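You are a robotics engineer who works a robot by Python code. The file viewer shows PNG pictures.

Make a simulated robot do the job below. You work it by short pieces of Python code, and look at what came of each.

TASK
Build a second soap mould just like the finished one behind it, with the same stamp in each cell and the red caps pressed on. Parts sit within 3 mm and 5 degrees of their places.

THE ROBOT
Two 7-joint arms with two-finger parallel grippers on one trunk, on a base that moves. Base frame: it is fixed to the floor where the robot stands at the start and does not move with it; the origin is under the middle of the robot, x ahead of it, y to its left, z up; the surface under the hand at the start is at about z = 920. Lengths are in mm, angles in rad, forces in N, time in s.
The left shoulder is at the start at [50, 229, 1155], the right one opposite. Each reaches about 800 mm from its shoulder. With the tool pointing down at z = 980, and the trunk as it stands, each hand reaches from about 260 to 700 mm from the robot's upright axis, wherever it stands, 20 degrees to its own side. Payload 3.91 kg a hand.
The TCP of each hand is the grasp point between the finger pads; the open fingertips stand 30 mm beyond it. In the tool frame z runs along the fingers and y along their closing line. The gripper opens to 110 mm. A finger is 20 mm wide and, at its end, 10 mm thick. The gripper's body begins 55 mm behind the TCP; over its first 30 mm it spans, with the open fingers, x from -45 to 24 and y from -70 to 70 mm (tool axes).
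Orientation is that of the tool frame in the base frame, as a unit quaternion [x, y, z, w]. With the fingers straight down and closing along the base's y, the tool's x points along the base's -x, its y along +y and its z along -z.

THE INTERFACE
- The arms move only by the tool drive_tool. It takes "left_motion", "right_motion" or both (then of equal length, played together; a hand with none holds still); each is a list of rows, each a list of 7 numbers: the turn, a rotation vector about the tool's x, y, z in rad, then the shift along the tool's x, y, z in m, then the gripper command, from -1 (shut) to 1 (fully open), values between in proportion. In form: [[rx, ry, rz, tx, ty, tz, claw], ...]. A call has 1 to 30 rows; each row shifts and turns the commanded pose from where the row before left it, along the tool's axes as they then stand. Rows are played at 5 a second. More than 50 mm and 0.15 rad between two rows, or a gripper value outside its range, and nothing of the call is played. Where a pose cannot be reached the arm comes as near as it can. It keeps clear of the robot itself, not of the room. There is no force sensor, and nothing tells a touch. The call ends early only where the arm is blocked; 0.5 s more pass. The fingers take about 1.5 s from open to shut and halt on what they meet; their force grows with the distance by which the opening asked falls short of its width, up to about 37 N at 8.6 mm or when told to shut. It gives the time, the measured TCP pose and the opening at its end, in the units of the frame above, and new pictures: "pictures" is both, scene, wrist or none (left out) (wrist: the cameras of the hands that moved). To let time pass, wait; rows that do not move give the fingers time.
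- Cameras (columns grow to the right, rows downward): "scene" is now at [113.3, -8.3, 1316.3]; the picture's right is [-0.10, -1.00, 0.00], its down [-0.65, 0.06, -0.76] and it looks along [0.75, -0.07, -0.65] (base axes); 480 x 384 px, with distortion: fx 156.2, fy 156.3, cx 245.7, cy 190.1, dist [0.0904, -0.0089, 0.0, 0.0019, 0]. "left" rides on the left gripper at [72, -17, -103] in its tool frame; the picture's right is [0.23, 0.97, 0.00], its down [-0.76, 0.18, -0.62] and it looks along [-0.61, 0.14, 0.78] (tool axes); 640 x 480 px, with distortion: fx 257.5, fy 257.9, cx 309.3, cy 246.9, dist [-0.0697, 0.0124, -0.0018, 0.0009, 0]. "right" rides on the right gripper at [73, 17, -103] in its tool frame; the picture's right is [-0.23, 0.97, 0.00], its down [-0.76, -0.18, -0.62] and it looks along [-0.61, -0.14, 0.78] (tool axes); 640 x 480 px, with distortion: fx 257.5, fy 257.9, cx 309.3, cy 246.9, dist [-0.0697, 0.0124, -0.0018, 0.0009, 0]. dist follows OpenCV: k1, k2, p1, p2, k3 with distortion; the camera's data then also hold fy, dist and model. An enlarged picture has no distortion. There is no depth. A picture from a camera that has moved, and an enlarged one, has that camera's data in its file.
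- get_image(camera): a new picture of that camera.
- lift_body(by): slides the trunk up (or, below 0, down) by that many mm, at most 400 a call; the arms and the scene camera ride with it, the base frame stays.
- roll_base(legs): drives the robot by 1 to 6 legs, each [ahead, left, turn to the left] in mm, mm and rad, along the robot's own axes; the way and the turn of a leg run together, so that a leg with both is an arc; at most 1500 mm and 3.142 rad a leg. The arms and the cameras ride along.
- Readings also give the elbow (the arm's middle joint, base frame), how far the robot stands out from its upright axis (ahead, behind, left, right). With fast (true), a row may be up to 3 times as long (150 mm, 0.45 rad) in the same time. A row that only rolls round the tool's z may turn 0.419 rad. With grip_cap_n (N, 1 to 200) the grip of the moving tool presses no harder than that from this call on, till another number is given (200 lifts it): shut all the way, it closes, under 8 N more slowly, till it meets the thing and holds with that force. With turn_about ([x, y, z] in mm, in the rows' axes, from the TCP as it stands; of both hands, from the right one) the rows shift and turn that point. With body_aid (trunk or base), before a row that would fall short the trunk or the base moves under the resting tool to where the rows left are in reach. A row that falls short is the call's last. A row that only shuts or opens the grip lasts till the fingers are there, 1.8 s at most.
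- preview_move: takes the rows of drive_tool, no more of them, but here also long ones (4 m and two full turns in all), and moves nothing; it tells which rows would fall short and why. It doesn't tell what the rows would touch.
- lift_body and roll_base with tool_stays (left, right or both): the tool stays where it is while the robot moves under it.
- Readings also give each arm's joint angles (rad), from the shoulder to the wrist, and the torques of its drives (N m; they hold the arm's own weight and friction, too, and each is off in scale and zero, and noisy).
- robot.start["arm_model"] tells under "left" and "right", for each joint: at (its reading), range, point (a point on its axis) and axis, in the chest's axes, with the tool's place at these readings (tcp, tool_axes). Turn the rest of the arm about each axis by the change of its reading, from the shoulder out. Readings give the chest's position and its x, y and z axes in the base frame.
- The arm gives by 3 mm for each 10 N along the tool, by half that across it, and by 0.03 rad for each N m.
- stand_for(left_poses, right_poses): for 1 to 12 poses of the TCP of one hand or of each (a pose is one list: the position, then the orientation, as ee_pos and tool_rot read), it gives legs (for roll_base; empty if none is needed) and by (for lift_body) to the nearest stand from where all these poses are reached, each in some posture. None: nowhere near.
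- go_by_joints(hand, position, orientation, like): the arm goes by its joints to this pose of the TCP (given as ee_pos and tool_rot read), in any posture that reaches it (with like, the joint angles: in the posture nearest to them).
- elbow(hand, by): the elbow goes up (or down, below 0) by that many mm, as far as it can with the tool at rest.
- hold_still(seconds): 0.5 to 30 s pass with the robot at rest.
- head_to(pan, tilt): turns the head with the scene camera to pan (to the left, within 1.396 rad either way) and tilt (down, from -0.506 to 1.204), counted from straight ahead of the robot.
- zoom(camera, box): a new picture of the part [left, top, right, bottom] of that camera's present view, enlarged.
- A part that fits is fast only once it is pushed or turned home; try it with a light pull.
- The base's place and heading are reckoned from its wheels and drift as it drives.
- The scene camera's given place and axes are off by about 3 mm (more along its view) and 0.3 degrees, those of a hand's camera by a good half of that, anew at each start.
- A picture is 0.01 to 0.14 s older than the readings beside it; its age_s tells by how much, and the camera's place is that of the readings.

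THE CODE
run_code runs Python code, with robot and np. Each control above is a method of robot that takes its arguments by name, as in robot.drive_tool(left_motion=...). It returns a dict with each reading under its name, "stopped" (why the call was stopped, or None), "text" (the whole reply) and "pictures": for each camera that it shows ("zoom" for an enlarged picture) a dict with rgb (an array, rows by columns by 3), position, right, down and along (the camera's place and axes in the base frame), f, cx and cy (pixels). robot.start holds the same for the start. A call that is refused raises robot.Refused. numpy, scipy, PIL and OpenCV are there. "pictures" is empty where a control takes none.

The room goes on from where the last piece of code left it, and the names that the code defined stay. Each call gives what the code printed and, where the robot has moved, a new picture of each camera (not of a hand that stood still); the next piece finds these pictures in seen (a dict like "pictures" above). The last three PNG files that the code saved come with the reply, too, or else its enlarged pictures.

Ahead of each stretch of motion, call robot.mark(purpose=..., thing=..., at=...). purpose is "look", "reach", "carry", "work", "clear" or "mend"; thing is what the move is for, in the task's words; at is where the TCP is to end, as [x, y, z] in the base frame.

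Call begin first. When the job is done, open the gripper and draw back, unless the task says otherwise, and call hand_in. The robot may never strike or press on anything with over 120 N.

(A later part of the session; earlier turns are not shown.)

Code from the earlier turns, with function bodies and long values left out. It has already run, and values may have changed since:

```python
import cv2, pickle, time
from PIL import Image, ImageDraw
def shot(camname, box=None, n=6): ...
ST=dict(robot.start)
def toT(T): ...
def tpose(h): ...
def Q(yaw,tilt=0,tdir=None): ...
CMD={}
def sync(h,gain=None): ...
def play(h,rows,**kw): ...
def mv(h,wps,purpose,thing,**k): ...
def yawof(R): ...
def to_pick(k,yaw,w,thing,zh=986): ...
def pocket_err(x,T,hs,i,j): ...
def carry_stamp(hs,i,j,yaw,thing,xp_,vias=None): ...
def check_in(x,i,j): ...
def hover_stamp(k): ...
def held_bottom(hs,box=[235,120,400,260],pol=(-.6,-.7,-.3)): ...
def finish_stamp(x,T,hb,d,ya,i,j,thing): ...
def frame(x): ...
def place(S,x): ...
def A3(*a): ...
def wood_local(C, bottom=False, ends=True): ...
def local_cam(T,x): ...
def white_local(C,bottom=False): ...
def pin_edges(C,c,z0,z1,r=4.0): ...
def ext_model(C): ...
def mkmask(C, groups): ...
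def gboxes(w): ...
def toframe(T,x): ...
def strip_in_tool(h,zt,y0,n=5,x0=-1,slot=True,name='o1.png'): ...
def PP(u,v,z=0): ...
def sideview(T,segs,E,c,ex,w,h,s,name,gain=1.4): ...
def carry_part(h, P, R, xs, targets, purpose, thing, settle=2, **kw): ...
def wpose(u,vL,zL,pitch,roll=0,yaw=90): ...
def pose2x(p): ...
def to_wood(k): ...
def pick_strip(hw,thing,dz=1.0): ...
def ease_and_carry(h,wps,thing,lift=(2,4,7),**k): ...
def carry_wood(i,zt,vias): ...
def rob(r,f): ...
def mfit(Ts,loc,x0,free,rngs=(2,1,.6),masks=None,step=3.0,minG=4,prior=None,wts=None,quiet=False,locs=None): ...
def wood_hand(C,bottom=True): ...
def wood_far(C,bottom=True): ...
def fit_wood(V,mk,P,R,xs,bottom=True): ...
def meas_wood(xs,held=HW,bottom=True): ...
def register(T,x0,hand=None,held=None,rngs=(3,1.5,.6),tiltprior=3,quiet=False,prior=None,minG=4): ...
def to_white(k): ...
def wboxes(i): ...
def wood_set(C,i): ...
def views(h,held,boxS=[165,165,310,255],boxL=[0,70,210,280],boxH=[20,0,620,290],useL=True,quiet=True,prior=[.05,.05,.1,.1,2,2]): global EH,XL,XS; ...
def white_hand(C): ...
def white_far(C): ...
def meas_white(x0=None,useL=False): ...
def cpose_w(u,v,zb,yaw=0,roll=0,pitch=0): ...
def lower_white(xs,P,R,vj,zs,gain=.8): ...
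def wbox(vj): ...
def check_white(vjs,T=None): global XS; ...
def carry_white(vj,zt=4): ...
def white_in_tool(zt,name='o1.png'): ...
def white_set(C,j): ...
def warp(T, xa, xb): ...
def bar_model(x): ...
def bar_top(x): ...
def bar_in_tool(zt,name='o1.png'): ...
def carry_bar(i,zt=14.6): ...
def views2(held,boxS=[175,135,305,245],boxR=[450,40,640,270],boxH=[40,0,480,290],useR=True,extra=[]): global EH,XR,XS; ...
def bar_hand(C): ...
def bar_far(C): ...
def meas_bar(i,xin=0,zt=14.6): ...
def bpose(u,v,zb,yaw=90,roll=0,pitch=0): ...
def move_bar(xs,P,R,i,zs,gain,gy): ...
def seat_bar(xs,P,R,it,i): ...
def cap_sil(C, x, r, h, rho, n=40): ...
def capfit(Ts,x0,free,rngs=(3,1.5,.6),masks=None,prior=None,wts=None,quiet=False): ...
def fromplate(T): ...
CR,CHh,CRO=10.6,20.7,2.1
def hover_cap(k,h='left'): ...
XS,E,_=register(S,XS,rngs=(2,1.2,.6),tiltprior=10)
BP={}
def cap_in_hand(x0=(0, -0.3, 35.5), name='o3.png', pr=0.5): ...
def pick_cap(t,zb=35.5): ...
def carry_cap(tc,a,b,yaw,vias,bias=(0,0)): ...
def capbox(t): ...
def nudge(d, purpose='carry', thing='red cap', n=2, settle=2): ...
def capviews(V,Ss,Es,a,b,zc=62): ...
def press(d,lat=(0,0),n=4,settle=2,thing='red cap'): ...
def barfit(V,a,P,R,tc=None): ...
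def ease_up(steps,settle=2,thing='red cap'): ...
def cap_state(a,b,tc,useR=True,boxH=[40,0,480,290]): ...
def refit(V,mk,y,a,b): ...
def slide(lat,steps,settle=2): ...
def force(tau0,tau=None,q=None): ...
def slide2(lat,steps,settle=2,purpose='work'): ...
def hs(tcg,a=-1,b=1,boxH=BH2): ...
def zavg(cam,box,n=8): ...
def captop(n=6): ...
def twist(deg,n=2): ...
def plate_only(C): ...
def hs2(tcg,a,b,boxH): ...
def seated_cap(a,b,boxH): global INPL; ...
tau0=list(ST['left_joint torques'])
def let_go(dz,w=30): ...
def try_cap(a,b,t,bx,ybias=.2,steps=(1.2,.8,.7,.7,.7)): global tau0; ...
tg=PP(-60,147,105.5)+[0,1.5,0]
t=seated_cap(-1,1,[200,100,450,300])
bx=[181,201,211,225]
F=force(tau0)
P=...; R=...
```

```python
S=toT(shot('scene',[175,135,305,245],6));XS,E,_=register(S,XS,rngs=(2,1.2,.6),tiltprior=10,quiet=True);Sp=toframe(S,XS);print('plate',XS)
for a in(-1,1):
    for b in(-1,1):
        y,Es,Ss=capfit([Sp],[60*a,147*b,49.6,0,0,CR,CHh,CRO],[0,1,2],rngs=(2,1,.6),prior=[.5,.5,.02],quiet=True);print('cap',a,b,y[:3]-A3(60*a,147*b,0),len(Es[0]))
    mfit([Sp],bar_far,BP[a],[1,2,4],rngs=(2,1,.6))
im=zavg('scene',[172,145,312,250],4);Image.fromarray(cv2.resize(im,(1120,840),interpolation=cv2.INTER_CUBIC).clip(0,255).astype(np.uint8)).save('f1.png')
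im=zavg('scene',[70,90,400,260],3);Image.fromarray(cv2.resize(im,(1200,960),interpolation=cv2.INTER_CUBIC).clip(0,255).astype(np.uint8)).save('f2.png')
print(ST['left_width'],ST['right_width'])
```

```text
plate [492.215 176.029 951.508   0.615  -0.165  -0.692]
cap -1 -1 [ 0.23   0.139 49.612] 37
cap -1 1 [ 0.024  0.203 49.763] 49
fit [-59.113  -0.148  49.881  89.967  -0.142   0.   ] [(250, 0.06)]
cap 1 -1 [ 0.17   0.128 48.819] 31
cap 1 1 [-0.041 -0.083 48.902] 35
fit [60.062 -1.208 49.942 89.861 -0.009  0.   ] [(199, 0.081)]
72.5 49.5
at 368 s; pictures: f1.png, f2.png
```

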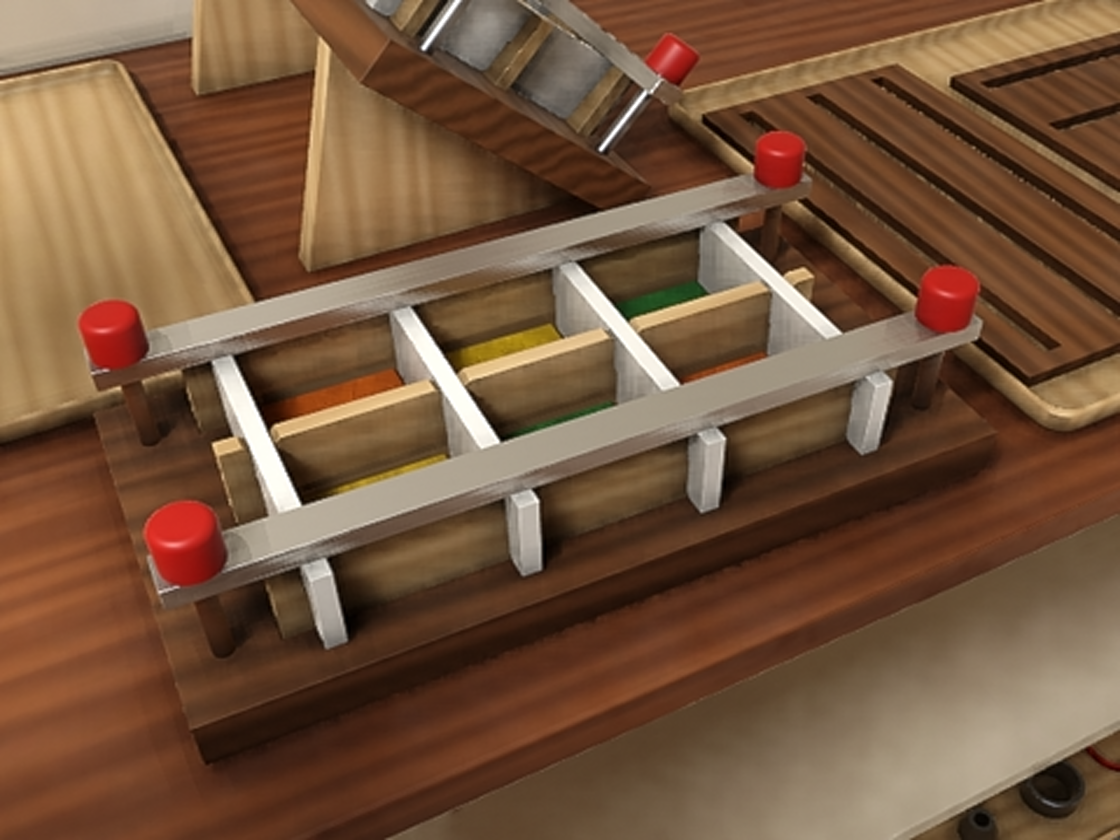

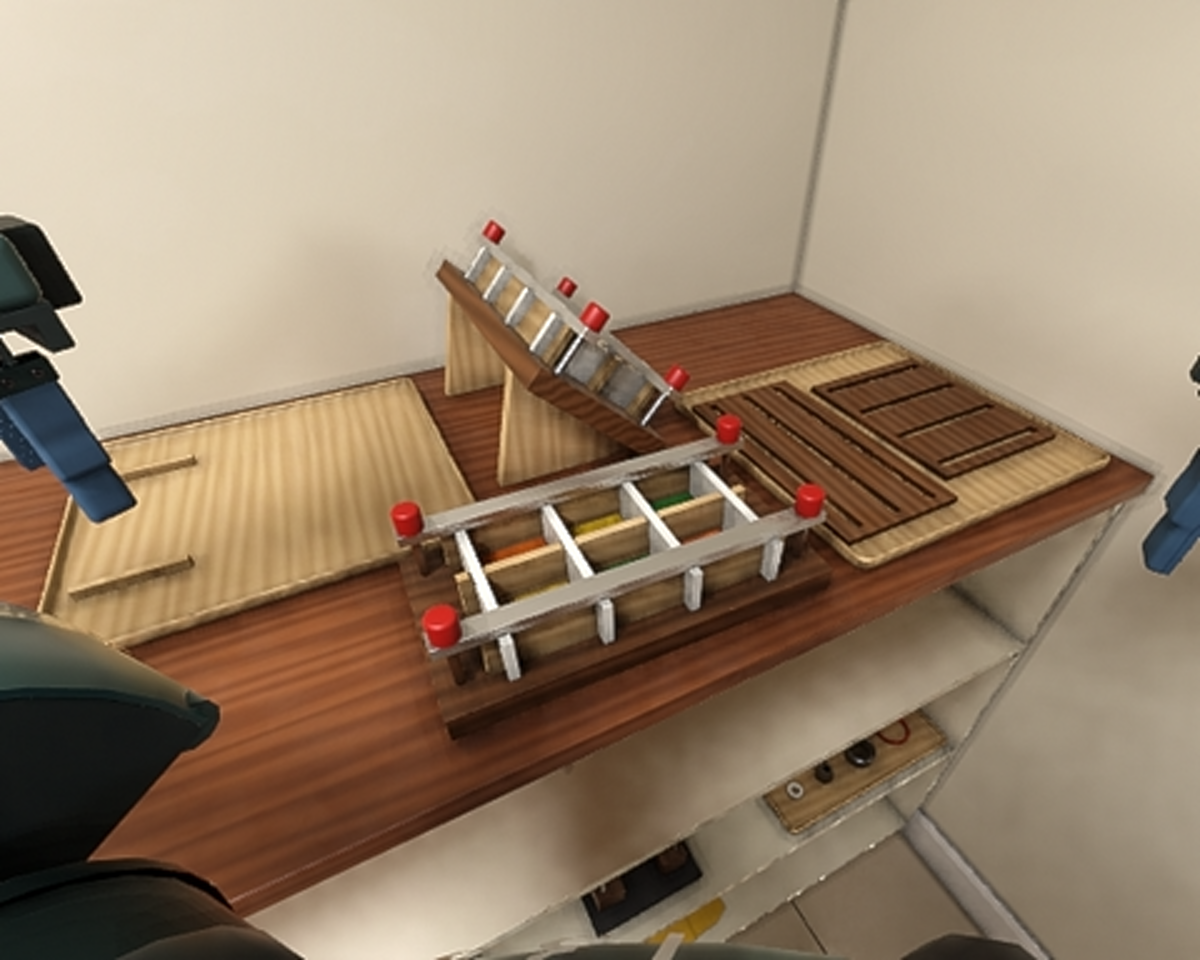

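Request:
hand_in()

```text
Handed in.
```

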